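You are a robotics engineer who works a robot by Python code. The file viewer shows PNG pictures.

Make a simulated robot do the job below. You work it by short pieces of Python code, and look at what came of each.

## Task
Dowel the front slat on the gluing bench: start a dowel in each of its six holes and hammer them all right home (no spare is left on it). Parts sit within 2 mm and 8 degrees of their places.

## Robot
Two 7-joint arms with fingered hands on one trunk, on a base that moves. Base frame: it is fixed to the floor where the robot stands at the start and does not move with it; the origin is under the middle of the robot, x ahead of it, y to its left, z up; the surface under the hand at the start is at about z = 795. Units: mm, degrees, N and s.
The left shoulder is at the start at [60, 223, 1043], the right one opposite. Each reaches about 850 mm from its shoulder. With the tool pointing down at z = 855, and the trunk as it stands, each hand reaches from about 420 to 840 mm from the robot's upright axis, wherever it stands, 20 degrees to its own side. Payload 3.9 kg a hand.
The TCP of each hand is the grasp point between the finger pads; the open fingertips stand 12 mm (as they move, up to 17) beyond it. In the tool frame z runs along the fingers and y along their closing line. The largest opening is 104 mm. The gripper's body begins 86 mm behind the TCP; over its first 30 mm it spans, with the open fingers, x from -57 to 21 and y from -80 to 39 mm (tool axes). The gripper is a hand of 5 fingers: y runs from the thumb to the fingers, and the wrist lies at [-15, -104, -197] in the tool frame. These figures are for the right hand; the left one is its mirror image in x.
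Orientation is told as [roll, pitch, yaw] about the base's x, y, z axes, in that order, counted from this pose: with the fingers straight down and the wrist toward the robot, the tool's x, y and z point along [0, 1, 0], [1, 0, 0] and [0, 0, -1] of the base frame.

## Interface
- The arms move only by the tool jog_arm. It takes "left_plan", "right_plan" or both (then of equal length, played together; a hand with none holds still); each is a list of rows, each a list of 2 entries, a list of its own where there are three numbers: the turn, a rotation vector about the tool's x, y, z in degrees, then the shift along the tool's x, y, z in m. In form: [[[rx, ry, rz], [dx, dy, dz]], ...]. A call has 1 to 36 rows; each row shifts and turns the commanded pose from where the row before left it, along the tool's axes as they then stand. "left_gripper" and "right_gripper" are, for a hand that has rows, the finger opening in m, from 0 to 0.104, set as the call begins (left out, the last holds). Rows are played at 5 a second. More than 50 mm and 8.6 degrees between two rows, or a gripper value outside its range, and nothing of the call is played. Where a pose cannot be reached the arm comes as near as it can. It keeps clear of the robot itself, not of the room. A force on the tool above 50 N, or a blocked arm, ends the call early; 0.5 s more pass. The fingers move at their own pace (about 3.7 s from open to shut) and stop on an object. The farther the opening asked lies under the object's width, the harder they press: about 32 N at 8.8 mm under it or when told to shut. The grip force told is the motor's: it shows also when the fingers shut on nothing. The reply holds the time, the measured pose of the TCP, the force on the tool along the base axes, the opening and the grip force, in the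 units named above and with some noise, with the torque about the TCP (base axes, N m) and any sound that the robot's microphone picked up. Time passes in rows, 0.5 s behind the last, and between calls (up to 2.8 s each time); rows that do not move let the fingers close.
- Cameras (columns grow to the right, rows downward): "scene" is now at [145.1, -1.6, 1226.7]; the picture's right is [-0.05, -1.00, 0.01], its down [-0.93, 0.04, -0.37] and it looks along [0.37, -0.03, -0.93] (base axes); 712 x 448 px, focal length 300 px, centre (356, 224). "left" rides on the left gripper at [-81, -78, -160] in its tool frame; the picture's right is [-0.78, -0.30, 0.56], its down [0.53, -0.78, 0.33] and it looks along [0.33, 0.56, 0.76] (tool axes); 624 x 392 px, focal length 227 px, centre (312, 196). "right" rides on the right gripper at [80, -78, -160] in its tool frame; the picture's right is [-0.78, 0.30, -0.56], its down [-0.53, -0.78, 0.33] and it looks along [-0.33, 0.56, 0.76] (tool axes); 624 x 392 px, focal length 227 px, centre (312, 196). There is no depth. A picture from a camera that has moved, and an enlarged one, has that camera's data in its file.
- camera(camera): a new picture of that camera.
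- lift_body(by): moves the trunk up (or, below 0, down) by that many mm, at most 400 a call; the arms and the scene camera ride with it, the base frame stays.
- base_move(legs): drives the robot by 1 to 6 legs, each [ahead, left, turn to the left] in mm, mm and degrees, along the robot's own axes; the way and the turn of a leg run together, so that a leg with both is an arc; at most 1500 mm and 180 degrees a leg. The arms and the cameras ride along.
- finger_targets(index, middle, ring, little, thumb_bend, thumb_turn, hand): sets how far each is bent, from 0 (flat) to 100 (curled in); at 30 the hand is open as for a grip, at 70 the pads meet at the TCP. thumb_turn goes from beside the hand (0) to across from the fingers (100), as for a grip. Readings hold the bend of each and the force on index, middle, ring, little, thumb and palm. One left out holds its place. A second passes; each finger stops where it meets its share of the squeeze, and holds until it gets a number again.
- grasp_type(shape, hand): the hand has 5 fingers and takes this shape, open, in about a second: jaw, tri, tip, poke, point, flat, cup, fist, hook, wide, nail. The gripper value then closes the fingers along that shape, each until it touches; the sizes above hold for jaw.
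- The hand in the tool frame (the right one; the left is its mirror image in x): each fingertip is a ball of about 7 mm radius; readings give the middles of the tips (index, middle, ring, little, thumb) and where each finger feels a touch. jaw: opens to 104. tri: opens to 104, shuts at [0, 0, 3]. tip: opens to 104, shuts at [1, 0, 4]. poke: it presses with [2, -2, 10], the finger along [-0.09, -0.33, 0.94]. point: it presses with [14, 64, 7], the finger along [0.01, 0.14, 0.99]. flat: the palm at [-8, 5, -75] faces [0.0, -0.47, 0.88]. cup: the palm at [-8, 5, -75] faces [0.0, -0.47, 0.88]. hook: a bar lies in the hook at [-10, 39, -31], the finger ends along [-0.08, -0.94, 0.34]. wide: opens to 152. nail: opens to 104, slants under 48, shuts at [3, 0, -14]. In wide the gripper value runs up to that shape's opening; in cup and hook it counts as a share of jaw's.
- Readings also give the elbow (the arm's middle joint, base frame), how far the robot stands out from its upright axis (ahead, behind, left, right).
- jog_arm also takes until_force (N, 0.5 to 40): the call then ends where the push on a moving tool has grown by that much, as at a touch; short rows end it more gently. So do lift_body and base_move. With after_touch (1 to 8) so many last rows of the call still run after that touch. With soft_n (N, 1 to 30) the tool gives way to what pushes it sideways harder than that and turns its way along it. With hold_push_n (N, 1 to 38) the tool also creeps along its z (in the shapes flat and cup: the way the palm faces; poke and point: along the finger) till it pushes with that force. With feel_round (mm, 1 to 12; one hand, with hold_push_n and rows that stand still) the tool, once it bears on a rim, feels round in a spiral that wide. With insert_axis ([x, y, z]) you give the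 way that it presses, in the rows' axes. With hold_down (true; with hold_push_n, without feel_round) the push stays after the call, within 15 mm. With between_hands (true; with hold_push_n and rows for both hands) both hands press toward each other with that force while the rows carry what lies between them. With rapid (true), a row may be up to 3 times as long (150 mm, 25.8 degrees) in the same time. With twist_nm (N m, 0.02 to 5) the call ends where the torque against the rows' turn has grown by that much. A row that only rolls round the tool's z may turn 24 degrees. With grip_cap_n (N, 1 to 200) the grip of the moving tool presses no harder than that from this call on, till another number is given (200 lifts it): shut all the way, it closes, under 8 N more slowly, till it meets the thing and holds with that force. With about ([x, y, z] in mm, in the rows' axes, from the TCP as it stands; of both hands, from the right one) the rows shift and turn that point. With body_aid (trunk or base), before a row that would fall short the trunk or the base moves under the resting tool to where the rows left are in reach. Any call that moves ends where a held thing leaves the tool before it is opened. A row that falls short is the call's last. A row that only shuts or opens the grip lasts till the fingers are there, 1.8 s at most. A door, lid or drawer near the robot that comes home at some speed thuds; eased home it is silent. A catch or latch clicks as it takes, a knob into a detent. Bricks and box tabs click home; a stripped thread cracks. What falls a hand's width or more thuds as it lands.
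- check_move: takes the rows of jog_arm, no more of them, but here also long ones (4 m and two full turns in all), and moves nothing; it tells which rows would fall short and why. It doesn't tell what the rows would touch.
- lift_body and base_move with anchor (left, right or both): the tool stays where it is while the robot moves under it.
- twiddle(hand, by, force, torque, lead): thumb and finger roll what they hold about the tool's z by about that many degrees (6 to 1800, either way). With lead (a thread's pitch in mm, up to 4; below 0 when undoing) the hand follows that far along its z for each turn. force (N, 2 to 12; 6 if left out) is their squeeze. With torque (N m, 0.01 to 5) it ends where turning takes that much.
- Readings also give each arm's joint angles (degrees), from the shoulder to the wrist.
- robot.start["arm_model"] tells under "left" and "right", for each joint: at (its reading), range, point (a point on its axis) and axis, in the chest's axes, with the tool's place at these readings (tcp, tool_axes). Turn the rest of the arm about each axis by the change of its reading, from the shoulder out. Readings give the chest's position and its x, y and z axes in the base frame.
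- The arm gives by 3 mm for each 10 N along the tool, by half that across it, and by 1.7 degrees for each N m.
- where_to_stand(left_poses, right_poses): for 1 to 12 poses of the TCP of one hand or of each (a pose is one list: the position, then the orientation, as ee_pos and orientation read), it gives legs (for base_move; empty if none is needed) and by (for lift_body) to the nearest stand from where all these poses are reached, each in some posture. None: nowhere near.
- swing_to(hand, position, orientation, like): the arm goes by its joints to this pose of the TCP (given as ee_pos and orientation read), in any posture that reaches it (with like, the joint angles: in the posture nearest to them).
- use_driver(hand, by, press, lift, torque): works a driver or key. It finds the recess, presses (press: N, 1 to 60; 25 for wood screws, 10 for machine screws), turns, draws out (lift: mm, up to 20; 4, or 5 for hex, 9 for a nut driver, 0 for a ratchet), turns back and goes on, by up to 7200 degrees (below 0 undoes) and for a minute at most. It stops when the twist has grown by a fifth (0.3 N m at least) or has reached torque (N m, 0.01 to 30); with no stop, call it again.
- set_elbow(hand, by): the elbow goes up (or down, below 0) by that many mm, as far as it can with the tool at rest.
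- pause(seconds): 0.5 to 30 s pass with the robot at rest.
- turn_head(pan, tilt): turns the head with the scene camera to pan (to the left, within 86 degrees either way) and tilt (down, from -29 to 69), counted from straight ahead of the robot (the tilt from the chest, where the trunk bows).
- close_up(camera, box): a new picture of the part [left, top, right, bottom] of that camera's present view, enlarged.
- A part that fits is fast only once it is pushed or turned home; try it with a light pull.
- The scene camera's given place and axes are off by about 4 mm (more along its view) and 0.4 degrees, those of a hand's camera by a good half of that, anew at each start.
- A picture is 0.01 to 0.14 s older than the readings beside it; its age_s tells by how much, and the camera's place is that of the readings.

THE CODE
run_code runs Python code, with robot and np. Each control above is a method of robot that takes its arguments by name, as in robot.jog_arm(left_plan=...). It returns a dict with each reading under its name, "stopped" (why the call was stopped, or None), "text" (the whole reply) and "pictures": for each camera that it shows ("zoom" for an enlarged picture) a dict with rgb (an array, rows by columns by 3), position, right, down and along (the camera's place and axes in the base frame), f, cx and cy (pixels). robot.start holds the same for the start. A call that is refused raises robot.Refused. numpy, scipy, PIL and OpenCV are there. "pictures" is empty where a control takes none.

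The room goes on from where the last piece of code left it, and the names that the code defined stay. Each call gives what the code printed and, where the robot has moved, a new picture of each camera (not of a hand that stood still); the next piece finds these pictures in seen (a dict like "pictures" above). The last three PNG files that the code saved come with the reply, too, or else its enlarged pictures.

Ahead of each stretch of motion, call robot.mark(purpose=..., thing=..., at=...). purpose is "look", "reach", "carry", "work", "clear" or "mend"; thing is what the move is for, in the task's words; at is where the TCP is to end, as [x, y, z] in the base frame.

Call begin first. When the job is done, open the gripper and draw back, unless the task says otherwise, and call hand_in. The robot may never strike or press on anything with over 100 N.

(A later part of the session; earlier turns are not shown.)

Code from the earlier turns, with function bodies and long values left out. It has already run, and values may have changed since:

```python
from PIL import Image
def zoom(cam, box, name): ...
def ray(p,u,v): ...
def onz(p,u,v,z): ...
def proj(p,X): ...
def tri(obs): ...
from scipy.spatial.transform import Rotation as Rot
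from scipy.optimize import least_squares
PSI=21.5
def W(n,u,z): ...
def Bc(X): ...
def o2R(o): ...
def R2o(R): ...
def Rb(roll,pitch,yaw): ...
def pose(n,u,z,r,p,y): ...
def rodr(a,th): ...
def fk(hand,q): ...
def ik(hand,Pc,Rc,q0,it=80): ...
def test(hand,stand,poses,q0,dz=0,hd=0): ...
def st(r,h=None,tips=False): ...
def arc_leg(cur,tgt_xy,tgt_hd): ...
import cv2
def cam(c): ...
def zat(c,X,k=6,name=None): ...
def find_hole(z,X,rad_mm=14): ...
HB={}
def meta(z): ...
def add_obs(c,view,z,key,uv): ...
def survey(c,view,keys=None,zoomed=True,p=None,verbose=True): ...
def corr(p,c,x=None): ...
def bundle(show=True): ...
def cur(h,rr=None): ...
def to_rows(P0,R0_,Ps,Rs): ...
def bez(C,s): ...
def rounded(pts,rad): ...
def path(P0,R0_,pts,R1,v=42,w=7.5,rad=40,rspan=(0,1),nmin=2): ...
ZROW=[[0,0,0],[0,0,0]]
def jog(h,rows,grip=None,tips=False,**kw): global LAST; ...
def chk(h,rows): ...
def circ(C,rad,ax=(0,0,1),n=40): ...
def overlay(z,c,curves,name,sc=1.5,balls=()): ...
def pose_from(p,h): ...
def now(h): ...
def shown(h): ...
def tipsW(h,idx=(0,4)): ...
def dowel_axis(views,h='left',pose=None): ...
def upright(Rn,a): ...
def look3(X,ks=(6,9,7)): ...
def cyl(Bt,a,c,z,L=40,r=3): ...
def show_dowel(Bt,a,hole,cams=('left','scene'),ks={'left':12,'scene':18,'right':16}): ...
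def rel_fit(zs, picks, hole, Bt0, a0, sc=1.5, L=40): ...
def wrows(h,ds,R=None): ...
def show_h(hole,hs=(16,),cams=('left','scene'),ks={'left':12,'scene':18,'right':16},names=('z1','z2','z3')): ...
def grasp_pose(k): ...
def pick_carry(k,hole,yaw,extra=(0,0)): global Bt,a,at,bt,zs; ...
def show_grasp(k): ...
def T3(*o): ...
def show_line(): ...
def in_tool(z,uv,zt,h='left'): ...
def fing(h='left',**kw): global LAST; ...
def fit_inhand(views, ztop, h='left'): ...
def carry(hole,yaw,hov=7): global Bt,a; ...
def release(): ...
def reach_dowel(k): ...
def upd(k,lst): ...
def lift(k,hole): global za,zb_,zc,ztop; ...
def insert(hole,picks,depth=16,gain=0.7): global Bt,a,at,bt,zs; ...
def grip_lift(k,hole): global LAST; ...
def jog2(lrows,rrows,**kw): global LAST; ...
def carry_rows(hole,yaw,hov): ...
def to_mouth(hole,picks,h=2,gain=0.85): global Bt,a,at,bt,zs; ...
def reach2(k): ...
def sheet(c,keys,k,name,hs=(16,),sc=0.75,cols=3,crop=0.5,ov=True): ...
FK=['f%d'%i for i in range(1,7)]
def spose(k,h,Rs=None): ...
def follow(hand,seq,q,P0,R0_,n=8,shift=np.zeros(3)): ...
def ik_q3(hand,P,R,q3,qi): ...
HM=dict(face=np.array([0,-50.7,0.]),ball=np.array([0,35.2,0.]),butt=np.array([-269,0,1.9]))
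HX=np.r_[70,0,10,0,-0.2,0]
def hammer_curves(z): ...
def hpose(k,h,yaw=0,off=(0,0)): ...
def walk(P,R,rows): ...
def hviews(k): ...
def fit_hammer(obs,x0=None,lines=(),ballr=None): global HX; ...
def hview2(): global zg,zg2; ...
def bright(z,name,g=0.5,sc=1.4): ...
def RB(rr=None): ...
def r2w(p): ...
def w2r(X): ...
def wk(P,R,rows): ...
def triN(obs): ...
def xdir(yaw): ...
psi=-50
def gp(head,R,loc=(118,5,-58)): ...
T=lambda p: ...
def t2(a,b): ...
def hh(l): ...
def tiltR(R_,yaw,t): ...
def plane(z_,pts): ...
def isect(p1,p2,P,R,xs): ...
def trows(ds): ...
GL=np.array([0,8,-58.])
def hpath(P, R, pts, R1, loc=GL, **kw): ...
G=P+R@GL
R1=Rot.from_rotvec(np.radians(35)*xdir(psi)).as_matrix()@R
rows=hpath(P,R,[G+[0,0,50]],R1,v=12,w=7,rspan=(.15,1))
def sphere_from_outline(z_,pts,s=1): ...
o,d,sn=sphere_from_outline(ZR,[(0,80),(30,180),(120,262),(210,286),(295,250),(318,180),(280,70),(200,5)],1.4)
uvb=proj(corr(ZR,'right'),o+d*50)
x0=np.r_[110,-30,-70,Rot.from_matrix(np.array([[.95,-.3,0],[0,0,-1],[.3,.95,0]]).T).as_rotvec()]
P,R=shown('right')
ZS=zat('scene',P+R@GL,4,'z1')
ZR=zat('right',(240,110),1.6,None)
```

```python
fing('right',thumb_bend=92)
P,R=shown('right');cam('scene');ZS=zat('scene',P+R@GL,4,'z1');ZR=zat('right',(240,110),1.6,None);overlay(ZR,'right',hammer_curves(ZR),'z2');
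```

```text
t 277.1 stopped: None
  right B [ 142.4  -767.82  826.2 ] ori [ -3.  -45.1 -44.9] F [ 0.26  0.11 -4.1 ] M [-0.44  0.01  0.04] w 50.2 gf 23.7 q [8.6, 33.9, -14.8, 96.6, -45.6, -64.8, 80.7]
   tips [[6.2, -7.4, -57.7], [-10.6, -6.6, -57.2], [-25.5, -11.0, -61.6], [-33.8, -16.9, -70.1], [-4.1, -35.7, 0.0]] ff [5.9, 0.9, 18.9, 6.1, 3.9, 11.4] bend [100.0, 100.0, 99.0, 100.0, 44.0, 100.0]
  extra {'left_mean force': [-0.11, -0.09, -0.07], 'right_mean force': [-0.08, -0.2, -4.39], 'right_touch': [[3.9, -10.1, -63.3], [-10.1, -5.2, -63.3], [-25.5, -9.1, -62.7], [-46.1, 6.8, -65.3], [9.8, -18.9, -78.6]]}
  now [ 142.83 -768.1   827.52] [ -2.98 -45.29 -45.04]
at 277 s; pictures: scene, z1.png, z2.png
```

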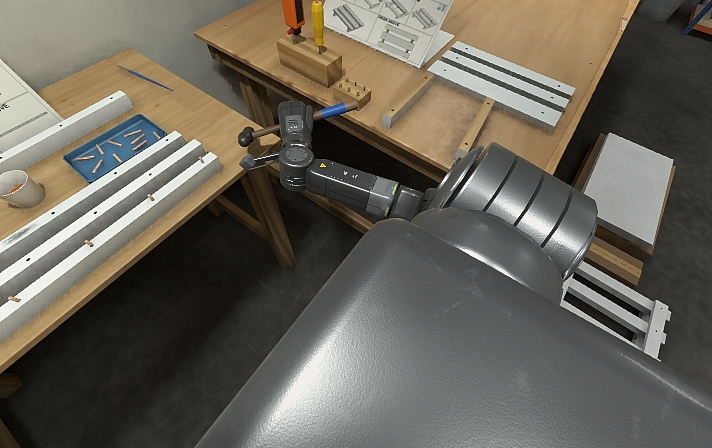

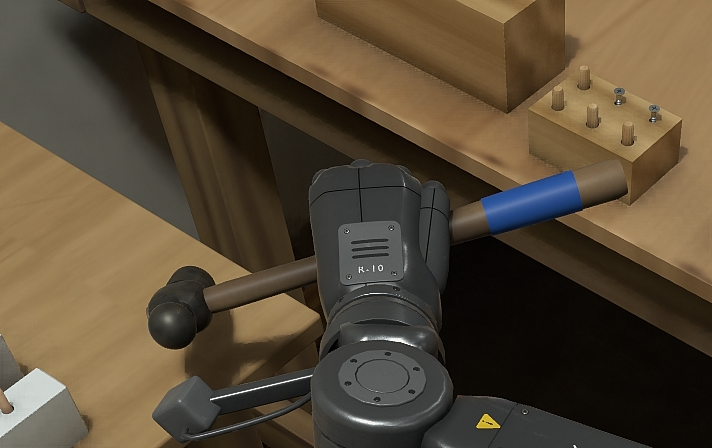

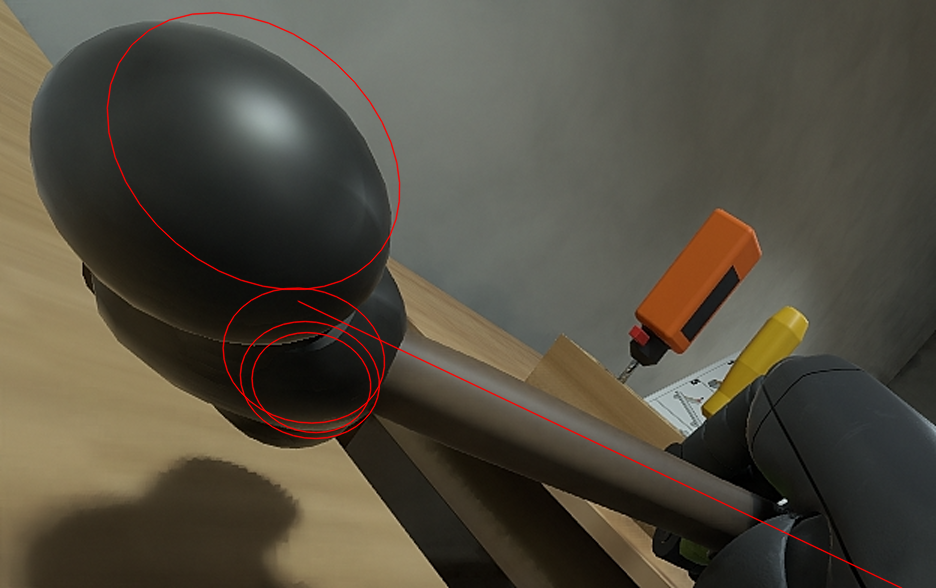

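```python
LAST=robot.pause(seconds=1.0);st(LAST,'right',True)
```

```text
t 278.1 stopped: None
  right B [ 142.4  -767.82  826.1 ] ori [ -3.  -45.1 -44.9] F [-0.54 -0.54 -4.8 ] M [-0.4   0.02 -0.01] w 44.4 gf 19.6 q [8.6, 33.9, -14.8, 96.6, -45.6, -64.8, 80.7]
   tips [[7.0, -2.6, -55.9], [-11.0, -8.3, -56.8], [-26.0, -11.2, -59.5], [-35.0, -16.8, -69.7], [1.4, -29.3, -2.9]] ff [1.2, 3.3, 17.8, 5.5, 2.1, 9.7] bend [99.0, 100.0, 98.0, 100.0, 50.0, 100.0]
  extra {'left_mean force': [-0.09, -0.09, -0.23], 'right_mean force': [-0.02, -0.18, -4.05], 'right_touch': [[4.1, -9.5, -62.2], [-10.7, -6.7, -62.3], [-27.3, -10.7, -61.6], [-45.9, 6.5, -64.2], [9.4, -19.2, -76.8]]}
at 278 s; pictures: scene, right
```

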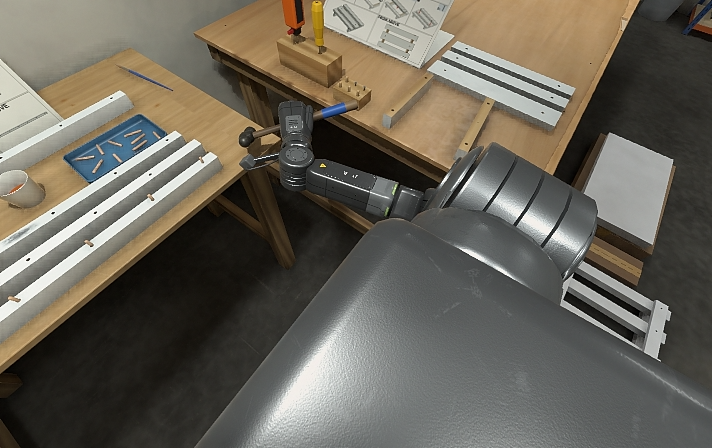

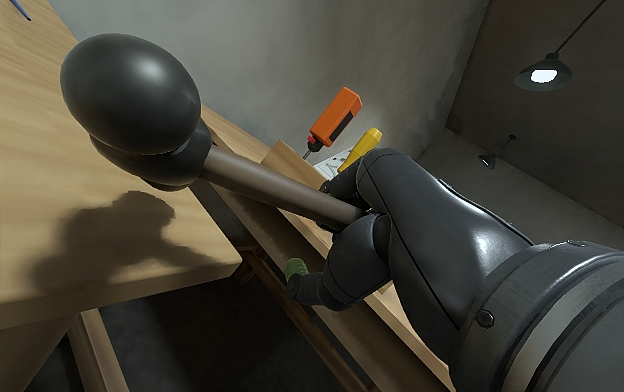

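```python
def strike_pose(face,ang,tilt=0,roll=0):
    x=W(np.cos(np.radians(ang)),np.sin(np.radians(ang)),0);y=np.array([0,0,1.]);Rw=np.array([x,y,np.cross(x,y)]).T
    Rw=Rw@Rot.from_euler('z',tilt,degrees=True).as_matrix()@Rot.from_euler('x',roll,degrees=True).as_matrix()
    Rh=Rot.from_rotvec(HX[3:]).as_matrix();Rt=Rw@Rh.T
    return np.array(face)-Rt@(HX[:3]+Rh@HM['face']),Rt
print({k:np.round(Bc(v),1).tolist() for k,v in HB.items() if k in FK})
P1,R1=strike_pose(W(203,-630,900),30);print(Bc(P1),R2o(R1)-[0,0,PSI])
P,R=now('right')
rows=hpath(P,R,[P1+R1@GL],R1,v=20,w=7);chk('right',rows)
robot.mark(purpose='carry',thing='hammer',at=P1.tolist())
jog('right',rows+[ZROW]*2,tips=True)
P,R=shown('right');cam('scene');ZS=zat('scene',P+R@[40,0,-58],4,'z1');ZR=zat('right',(240,110),1.6,None);overlay(ZR,'right',hammer_curves(ZR),'z2');
```

```text
{'f1': [196.9, 103.8, 836.3], 'f2': [198.1, -20.5, 836.3], 'f3': [199.3, -147.6, 836.3], 'f4': [200.6, -276.7, 836.3], 'f5': [201.9, -408.0, 836.3], 'f6': [203.3, -537.3, 836.3]}
[ 105.57 -674.74  874.65] [ -0.99  14.92 -69.74]
12 every row is in reach
right fingertips at the last pose, as now bent (base frame): [[359.0, -594.0, 929.0], [343.0, -602.0, 931.0], [330.0, -611.0, 935.0], [321.0, -614.0, 946.0], [328.0, -569.0, 884.0]]
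t 281.5 stopped: None
  right B [ 104.24 -675.08  875.6 ] ori [ -0.9  15.1 -69.3] F [ 0.41 -0.59 -4.7 ] M [0.07 0.29 0.  ] w 37.5 gf 14.7 q [38.3, 4.5, 17.2, 95.9, -26.7, -115.2, 37.4]
   tips [[7.7, -2.0, -54.1], [-11.4, -7.0, -56.9], [-27.1, -9.4, -62.0], [-35.0, -16.8, -69.7], [-0.7, -20.5, -6.7]] ff [11.6, 1.3, 11.0, 3.2, 0.0, 3.3] bend [97.0, 100.0, 99.0, 100.0, 50.0, 100.0]
  extra {'left_mean force': [0.25, -0.14, -0.07], 'right_mean force': [-0.22, -0.1, -4.22], 'right_touch': [[11.4, 21.4, -49.3], [-11.9, -0.7, -59.2], [-29.7, -10.3, -61.2], [-42.6, 5.6, -63.3], None], "right joints allow a turn about the tool's z of": [100.0, -170.0]}
  now [ 104.74 -675.99  873.24] [ -0.88  15.05 -69.39]
at 281 s; pictures: scene, right, z1.png, z2.png
```

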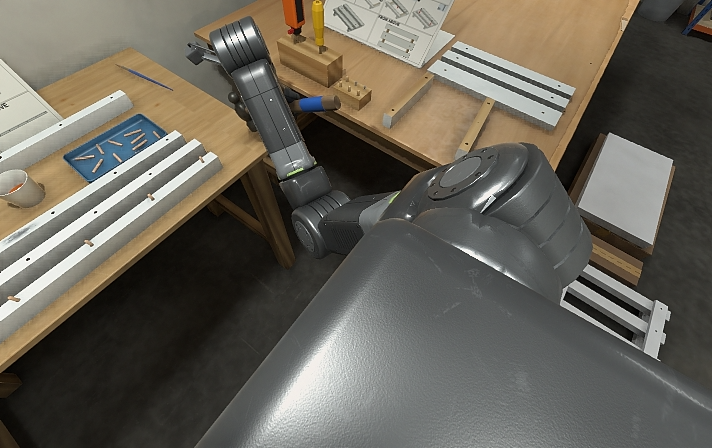

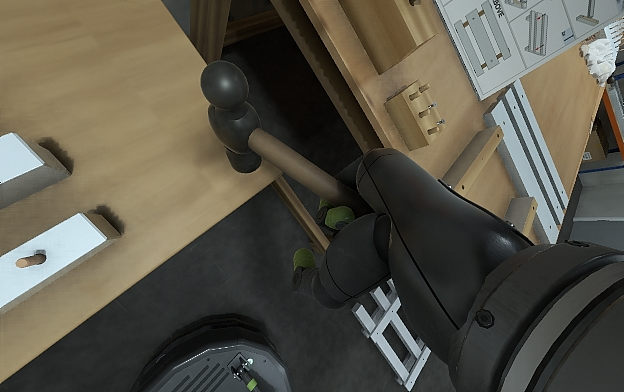

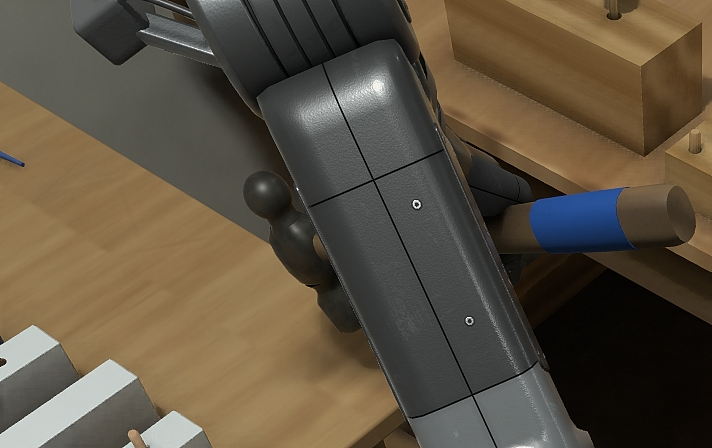

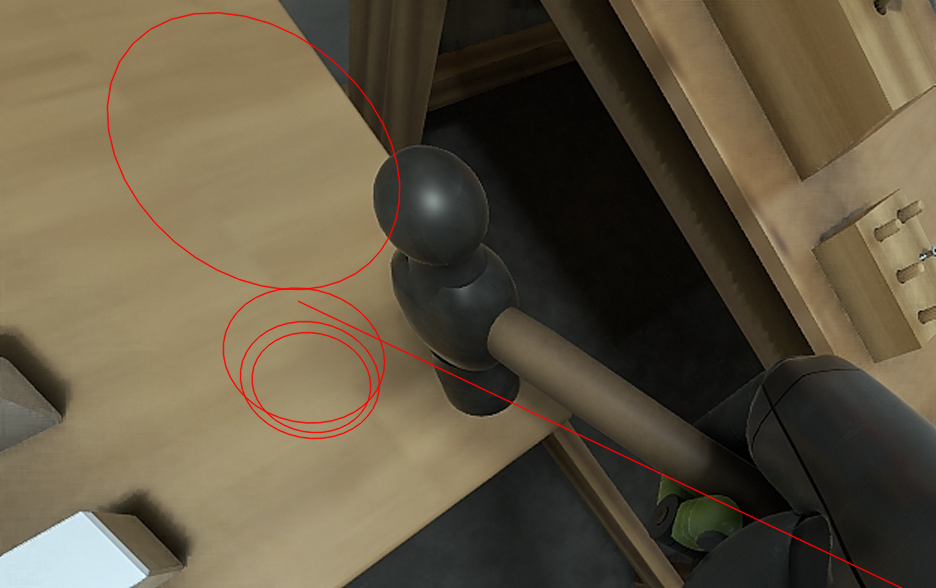

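```python
o,d,sn=sphere_from_outline(ZR,[(374,195),(390,158),(420,145),(462,160),(488,210),(475,248),(440,265),(395,243)],1.5)
print('sin',sn,[(o+d*r/sn-P)@R for r in (11.7,12.5)])
uvb=proj(corr(ZR,'right'),o+d*50)
fit_hammer([(ZR,'ball',uvb),(ZS,'ball',(267,194)),(ZS,'butt',(680,213))],None,lines=[(ZR,(505/1.5,331/1.5)),(ZR,(700/1.5,460/1.5)),(ZS,(535,227)),(ZS,(625,219))])
overlay(ZR,'right',hammer_curves(ZR),'z2');overlay(ZS,'scene',hammer_curves(ZS),'z1');
```

```text
sin 0.08282143685979637 [array([105.2 ,  19.29, -60.25]), array([107.01,  25.98, -53.52])]
head [ 93.02  34.83 -21.41] handle dir [0.9  0.26 0.35] face dir [-0.41  0.22  0.89] face [72.31 46.15 23.46] res [-0.2 -0.2  0.4  0.3  0.6 -0.2 -0.7  1.  -0.1 -0.3]
axis at x=5,-45 [array([  5.  ,   9.32, -55.6 ]), array([-45.  ,  -5.16, -75.02])]
face world [ 185.52 -686.41  837.53] face dir world [-0.4  -0.14 -0.91] handle world [ 0.89  0.17 -0.42]
at 281 s; pictures: z2.png, z1.png
```

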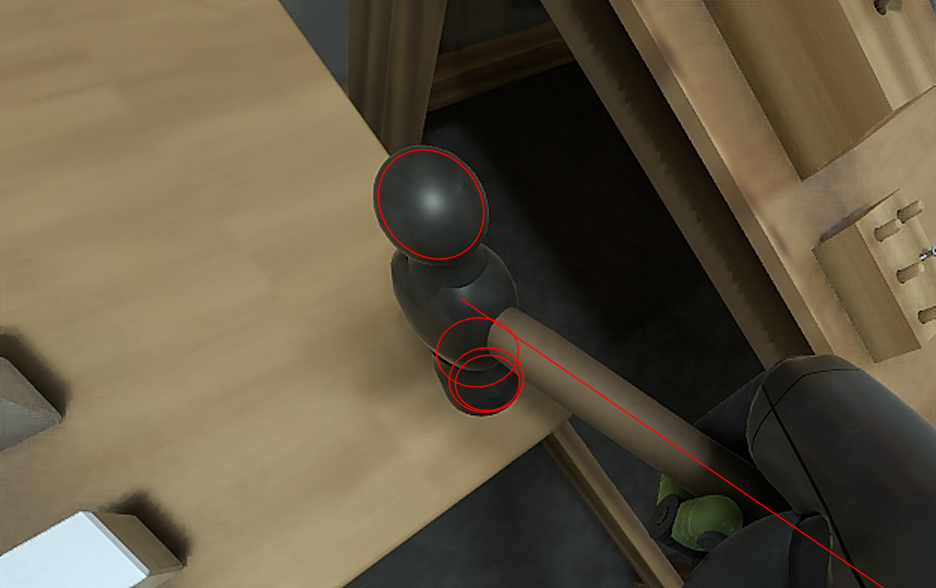

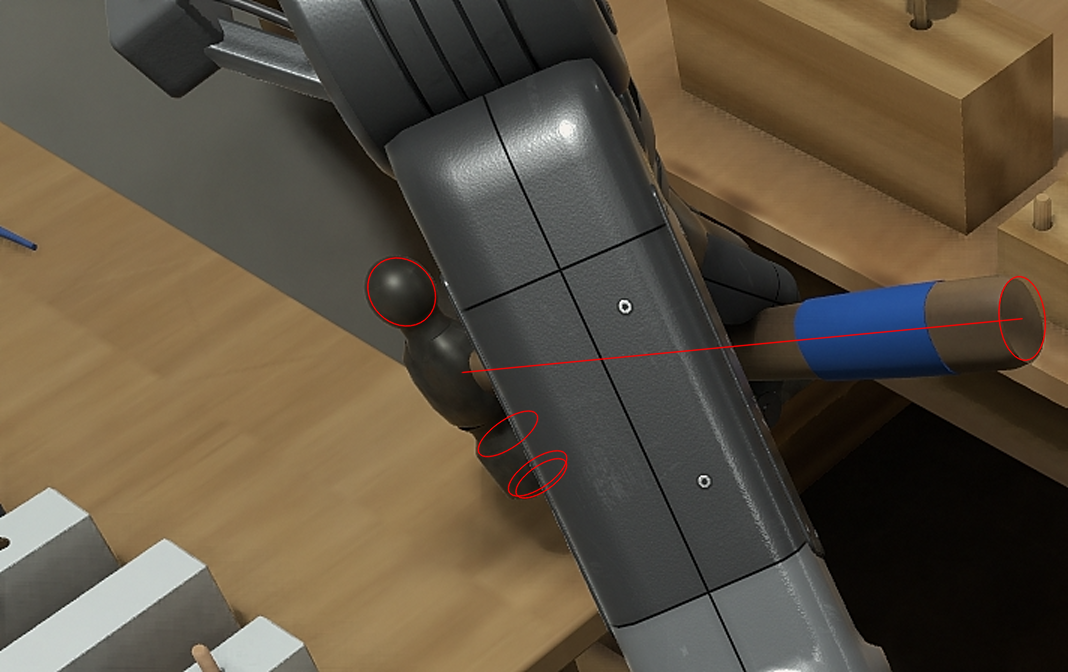

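```python
def top(k,dz=0): return np.r_[HB[k][:2],852.3+dz]
P,R=now('right')
P1,R1=strike_pose(top('f6',30),45);print(Bc(P1),R2o(R1)-[0,0,PSI])
def facel(): return HX[:3]+Rot.from_rotvec(HX[3:]).as_matrix()@HM['face']
rows=hpath(P,R,[W(190,-640,895),top('f6',30)],R1,loc=facel(),v=22,w=6);chk('right',rows)
for P_,R_ in walk(P,R,rows): print(np.round(Bc(P_+R_@facel())),end='')
robot.mark(purpose='carry',thing='hammer',at=P1.tolist())
jog('right',rows+[ZROW]*2,tips=True)
LAST=robot.turn_head(pan=-12,tilt=48)
print('elbow',Bc(LAST['right_elbow']))
P,R=shown('right');cam('scene');ZS=zat('scene',P+R@[60,20,-20],4,None);ZR=zat('right',(240,130),2,None);overlay(ZS,'scene',hammer_curves(ZS),'z1');overlay(ZR,'right',hammer_curves(ZR),'z2');
```

```text
[ 125.21 -579.86  883.83] [ 24.77  12.9  -29.48]
11 every row is in reach
right fingertips at the last pose, as now bent (base frame): [[337.0, -511.0, 936.0], [328.0, -527.0, 932.0], [323.0, -543.0, 930.0], [315.0, -553.0, 936.0], [311.0, -494.0, 894.0]]
[ 186. -684.  841.][ 187. -676.  851.][ 188. -664.  866.][ 189. -649.  879.][ 191. -631.  888.][ 194. -612.  891.][ 196. -593.  889.][ 199. -573.  887.][ 201. -554.  884.][ 203. -542.  883.][ 203. -537.  882.]t 284.2 stopped: None
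  right B [ 125.59 -580.2   883.7 ] ori [ 24.8  12.7 -29.6] F [-0.33 -0.3  -2.9 ] M [-0.08  0.25  0.  ] w 38.9 gf 18.9 q [29.5, 3.8, 19.1, 107.7, 9.8, -104.6, 25.9]
   tips [[5.3, -4.5, -56.8], [-9.7, -7.1, -57.3], [-26.1, -9.5, -63.2], [-33.5, -16.9, -70.0], [-0.7, -20.5, -6.7]] ff [15.2, 2.3, 11.6, 2.5, 0.0, 7.1] bend [99.0, 100.0, 100.0, 100.0, 50.0, 100.0]
  extra {'left_mean force': [-0.11, 0.03, 0.05], 'right_mean force': [-0.26, 0.08, -3.92], 'right_touch': [[12.6, 19.0, -49.5], [-10.2, -2.4, -60.9], [-27.0, -7.7, -62.8], [-42.8, 5.4, -64.4], None], "right joints allow a turn about the tool's z of": [170.0, -200.0]}
elbow [-193.69 -542.46  879.5 ]
  now [ 125.86 -580.85  885.07] [ 24.88  12.81 -29.76]
at 286 s; pictures: scene, right, z1.png, z2.png
```

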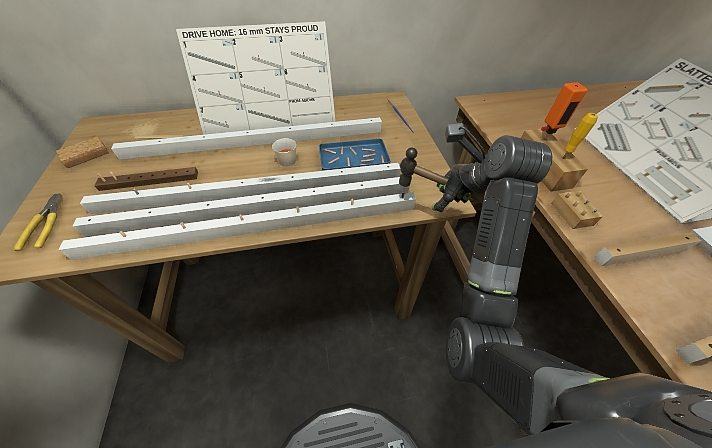

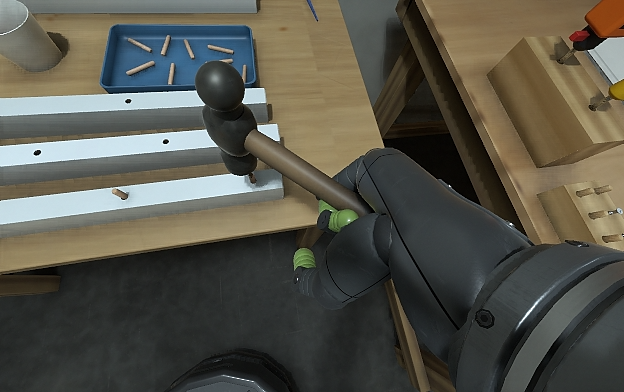

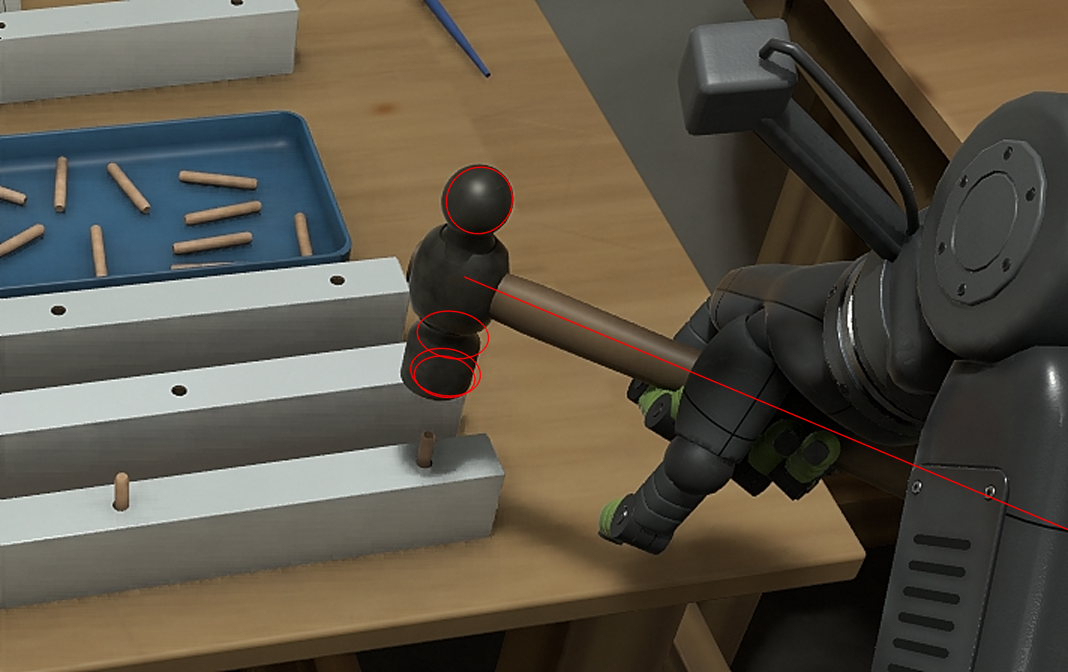

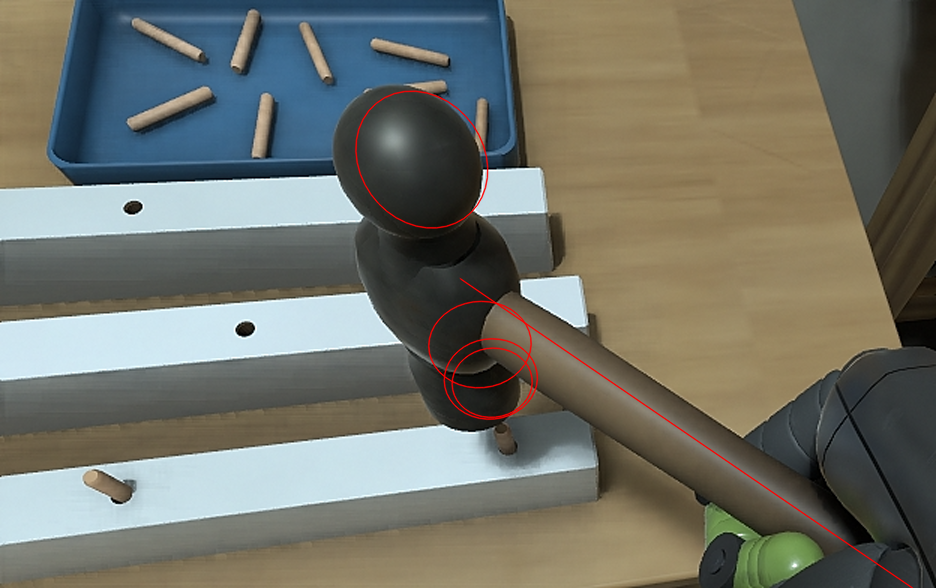

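```python
from scipy.ndimage import map_coordinates,gaussian_filter
def sil(x,P,R,pos,rb=12.5,rf=14.0):
    Rh=R@Rot.from_rotvec(x[3:6]).as_matrix();O=P+R@x[:3];pts=[];nr=[]
    b=O+Rh@HM['ball'];v=b-pos;D=np.linalg.norm(v);v/=D
    e1=Rh[:,1]-v*(v@Rh[:,1]);e1/=np.linalg.norm(e1);e2=np.cross(v,e1);rr_=rb/np.sqrt(1-(rb/D)**2)
    for a in np.radians(np.arange(-105,106,15)):
        n=np.cos(a)*e1+np.sin(a)*e2;pts.append(b+rr_*n);nr.append(n)
    for yy in (-46,-43,-40,-37,-34):
        c=O+Rh[:,1]*yy;n=np.cross(c-pos,Rh[:,1]);n/=np.linalg.norm(n)
        for s in (1,-1): pts.append(c+s*rf*n);nr.append(s*n)
    c=O+Rh[:,1]*-49.3;v=c-pos;n2=np.cross(v,Rh[:,1]);n2/=np.linalg.norm(n2);n1=-(v-Rh[:,1]*(v@Rh[:,1]));n1/=np.linalg.norm(n1)
    for a in np.radians([-45,-25,0,25,45]):
        n=np.cos(a)*n1+np.sin(a)*n2;pts.append(c+(rf-.6)*n);nr.append((n-Rh[:,1])/1.414)
    return np.array(pts),np.array(nr)
def autofit(zs,rng=(6,3,1.5,1.2),show=True):
    global HX
    P,R=now('right');x=HX.copy();x0=HX.copy()
    G=[gaussian_filter(np.log(np.asarray(z['rgb'],float).mean(2)+8),1.0) for z in zs]
    Rh0=Rot.from_rotvec(x0[3:]).as_matrix();piv=x0[:3]-125*Rh0[:,0]
    for rg in rng:
        T_=[]
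        for z,g in zip(zs,G):
            q=corr(z,z['cam']);pts,nr=sil(x,P,R,q['position']);uv=proj(q,pts);n=proj(q,pts+nr)-uv;sc=np.linalg.norm(n,axis=1);n/=sc[:,None]
            ts=np.linspace(-rg,rg,81);S=uv[:,None]+n[:,None]*(ts[None]*sc[:,None])[...,None]
            val=map_coordinates(g,[S[...,1]-.5,S[...,0]-.5],order=1,mode='nearest');gr=np.gradient(val,axis=1);k=gr.argmax(1)
            T_.append((q,S[np.arange(len(k)),k],n,sc,1.0 if z['cam']=='right' else .6))
        def res(x):
            e=[]
            for q,t,n,sc,w in T_:
                e+=list(w*((proj(q,sil(x,P,R,q['position'])[0])-t)*n).sum(1)/sc)
            Rh=Rot.from_rotvec(x[3:]).as_matrix();d=x[:3]-125*Rh[:,0]-piv;d-=.9*Rh0[:,0]*(d@Rh0[:,0])
            return np.r_[e,d*.4]
        s=least_squares(res,x,loss='soft_l1',f_scale=.4);x=s.x
    HX=x;Rh=Rot.from_rotvec(x[3:]).as_matrix();F=P+R@facel()
    print('head',x[:3],'face world',Bc(F),'face dir',Bc(-R@Rh[:,1]),'handle',Bc(R@Rh[:,0]),'rms',np.sqrt(np.mean(s.fun**2)).round(2))
    if show:
        ims=[]
        for z in zs:
            q=corr(z,z['cam']);pts,nr=sil(x,P,R,q['position'])
            im=overlay(z,z['cam'],[np.array([p,p+.8*n]) for p,n in zip(pts,nr)]+[hammer_curves(z)[4]],None,sc=1.0);ims.append(cv2.resize(im,(712,448)))
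        Image.fromarray(np.hstack(ims)).save('z1.png')
    return F
def hlook(**kw):
    global ZS,ZR
    P,R=now('right');cam('scene');ZS=zat('scene',P+R@(facel()*.6+HX[:3]*.4),6,None);ZR=zat('right',(240,125),2.4,None);return autofit([ZS,ZR],**kw)
F=hlook()
BEF={k:zat('scene',HB[k]+[0,0,8],14,None) for k in FK}
sheet('scene',FK,28,'z2',sc=1.0)
```

```text
head [ 94.82  29.52 -22.12] face world [ 199.46 -532.73  886.35] face dir [-0.02  0.05 -1.  ] handle [0.68 0.73 0.02] rms 0.29
at 286 s; pictures: z1.png, z2.png
```

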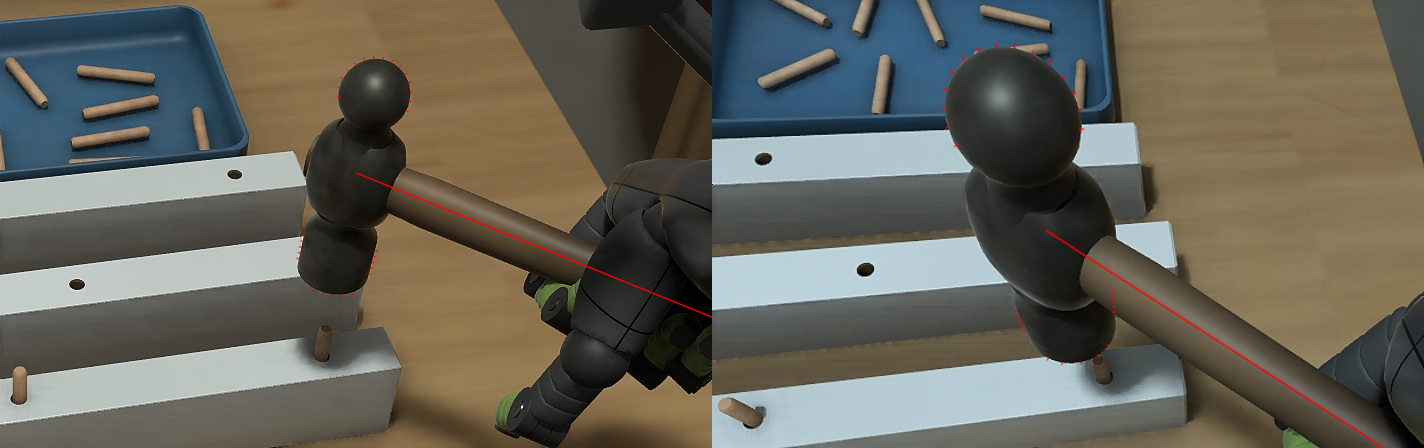

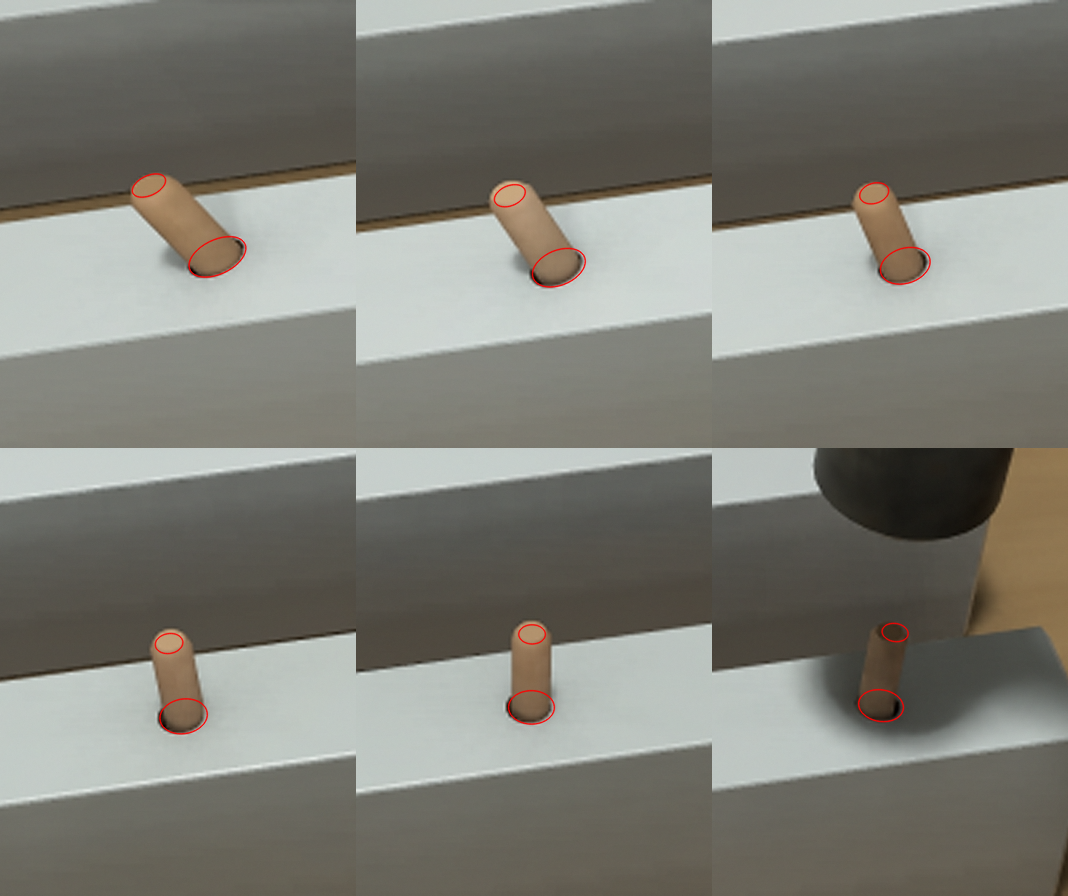

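```python
z=zat('scene',(255,78),3.6,None);Image.fromarray(cv2.resize(np.asarray(z['rgb']).astype('uint8'),None,fx=1.8,fy=1.8,interpolation=cv2.INTER_CUBIC)).save('z1.png')
ZK=zat('scene',(140,185),5,None);Image.fromarray(cv2.resize(np.asarray(ZK['rgb']).astype('uint8'),None,fx=1.6,fy=1.6,interpolation=cv2.INTER_CUBIC)).save('z2.png')
ZT=zat('scene',(352,160),7,None);Image.fromarray(cv2.resize(np.asarray(ZT['rgb']).astype('uint8'),None,fx=1.6,fy=1.6,interpolation=cv2.INTER_CUBIC)).save('z3.png')
print({k:np.round(Bc(v),1).tolist() for k,v in HB.items()})
```

```text
{'f1': [196.9, 103.8, 836.3], 'f2': [198.1, -20.5, 836.3], 'f3': [199.3, -147.6, 836.3], 'f4': [200.6, -276.7, 836.3], 'f5': [201.9, -408.0, 836.3], 'f6': [203.3, -537.3, 836.3], 's1': [260.6, 195.8, 836.3], 's2': [261.3, 66.6, 836.3], 's3': [261.9, -64.6, 836.3], 's4': [262.6, -193.7, 836.3], 's5': [263.2, -320.9, 836.3], 's6': [263.8, -445.2, 836.3], 't3': [328.1, -141.9, 836.3], 't4': [326.4, -271.1, 836.3], 't5': [324.5, -402.2, 836.3], 't6': [322.8, -531.5, 836.3], 'd1': [421.1, 221.9, 842.0], 'd2': [421.2, 192.2, 842.0], 'd3': [421.3, 162.5, 842.0], 'd4': [421.4, 132.6, 841.9], 'd5': [421.7, 102.7, 841.9], 'd6': [421.5, 72.8, 841.9], 'd7': [421.4, 42.8, 841.9], 'd8': [421.7, 12.7, 841.9], 'r8': [421.5, 12.9, 815.8], 't2': [329.5, -14.0, 836.3]}
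at 286 s; pictures: z1.png, z2.png, z3.png
```

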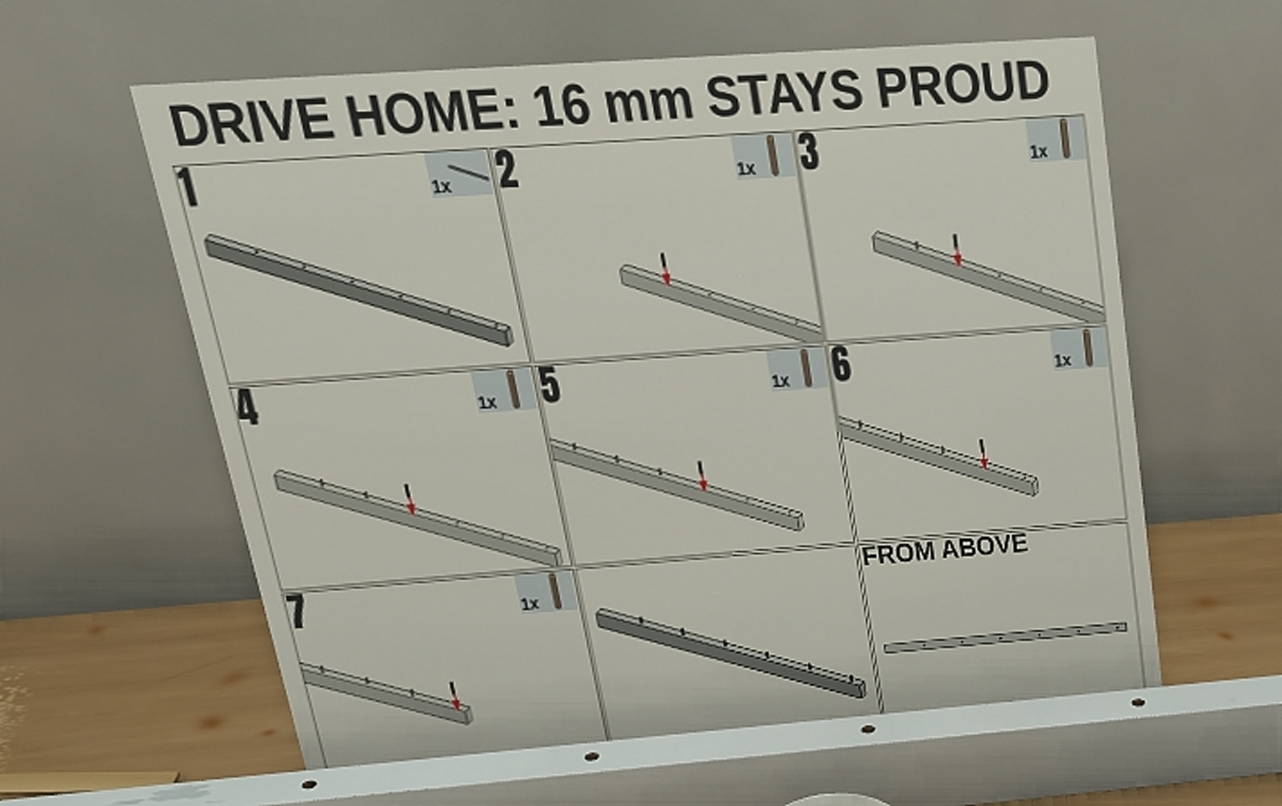

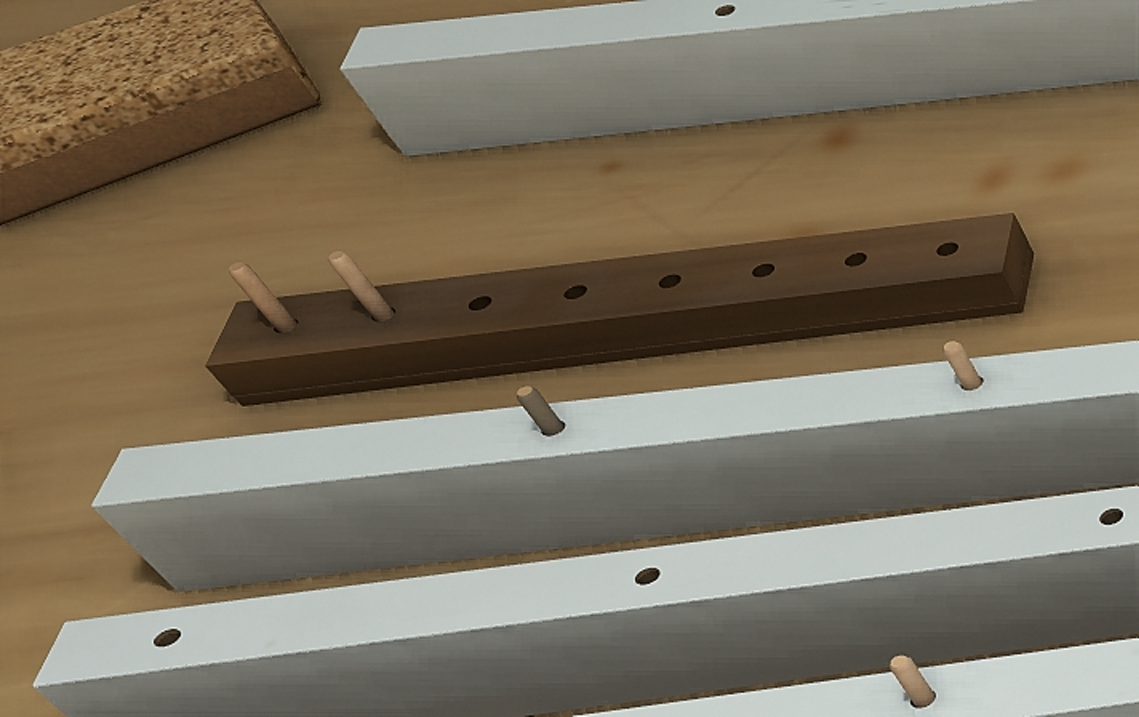

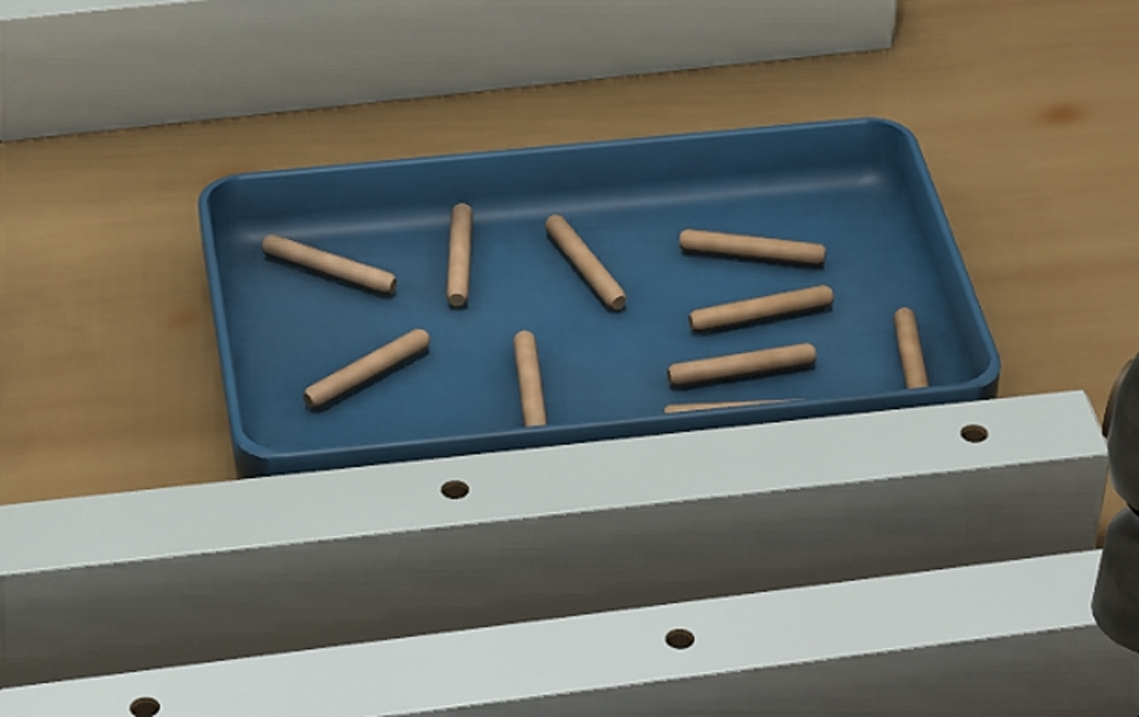

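```python
def blows(n,h=32,over=8):
    out=[]
    for i in range(n): out+=[[0,0,-(h+over)],[0,0,0],[0,0,(h+over)*.6],[0,0,(h+over)*.4]]
    return out
P,R=now('right')
d=top('f6',32)-F
robot.mark(purpose='work',thing='dowel in the front slat',at=(P+d).tolist())
rows=wrows('right',[d,[0,0,0]]+blows(3));chk('right',rows)
jog('right',rows,tips=True)
print(LAST['text'][-400:])
F=hlook();zz=sheet('scene',['f5','f6','t2'],28,'z2',sc=1.3)
```

```text
14 every row is in reach
right fingertips at the last pose, as now bent (base frame): [[340.0, -517.0, 936.0], [334.0, -530.0, 931.0], [328.0, -546.0, 930.0], [321.0, -555.0, 934.0], [316.0, -497.0, 892.0]]
t 288.9 stopped: None
  right B [ 129.15 -581.82  881.5 ] ori [ 24.9  12.9 -29.6] F [ 0.74  0.25 -4.  ] M [-0.06  0.17 -0.04] w 39.2 gf 17.3 q [26.8, 15.7, 9.8, 106.3, 21.5, -100.3, 38.5]
   tips [[5.1, -5.7, -56.6], [-9.7, -7.1, -57.3], [-26.1, -9.5, -63.2], [-33.5, -16.9, -70.0], [-0.7, -20.5, -6.7]] ff [12.1, 2.2, 10.7, 3.3, 0.0, 6.2] bend [100.0, 100.0, 100.0, 100.0, 50.0, 100.0]
  extra {'right_touch': [[12.2, 18.2, -50.3], [-11.0, -1.6, -60.0], [-26.8, -7.3, -63.5], [-42.8, 5.1, -63.9], None], "right joints allow a turn about the tool's z of": [30.0, -200.0]}
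38.5]
right_elbow: [31.1, -645.4, 883.8]
right joints allow a turn about the tool's z of: [30.0, -200.0]
trunk travel left (down, up): [-280.0, 111.0]
robot x, y, heading: [-248.8, -414.7, 22.2]
stands out: [547.0, 379.0, 614.0, 391.0]
chest position: [-262.7, -421.4, 1164.3]
chest axes: [[0.9247, 0.3778, -0.0466], [-0.3782, 0.9257, -0.0008], [0.0428, 0.0183, 0.9989]]
head pan, tilt: [-12.1, 48.0]
head [ 95.99  27.77 -25.52] face world [ 203.07 -534.03  887.53] face dir [-0.    0.07 -1.  ] handle [0.68 0.74 0.05] rms 0.33
at 289 s; pictures: scene, right, z1.png, z2.png
```

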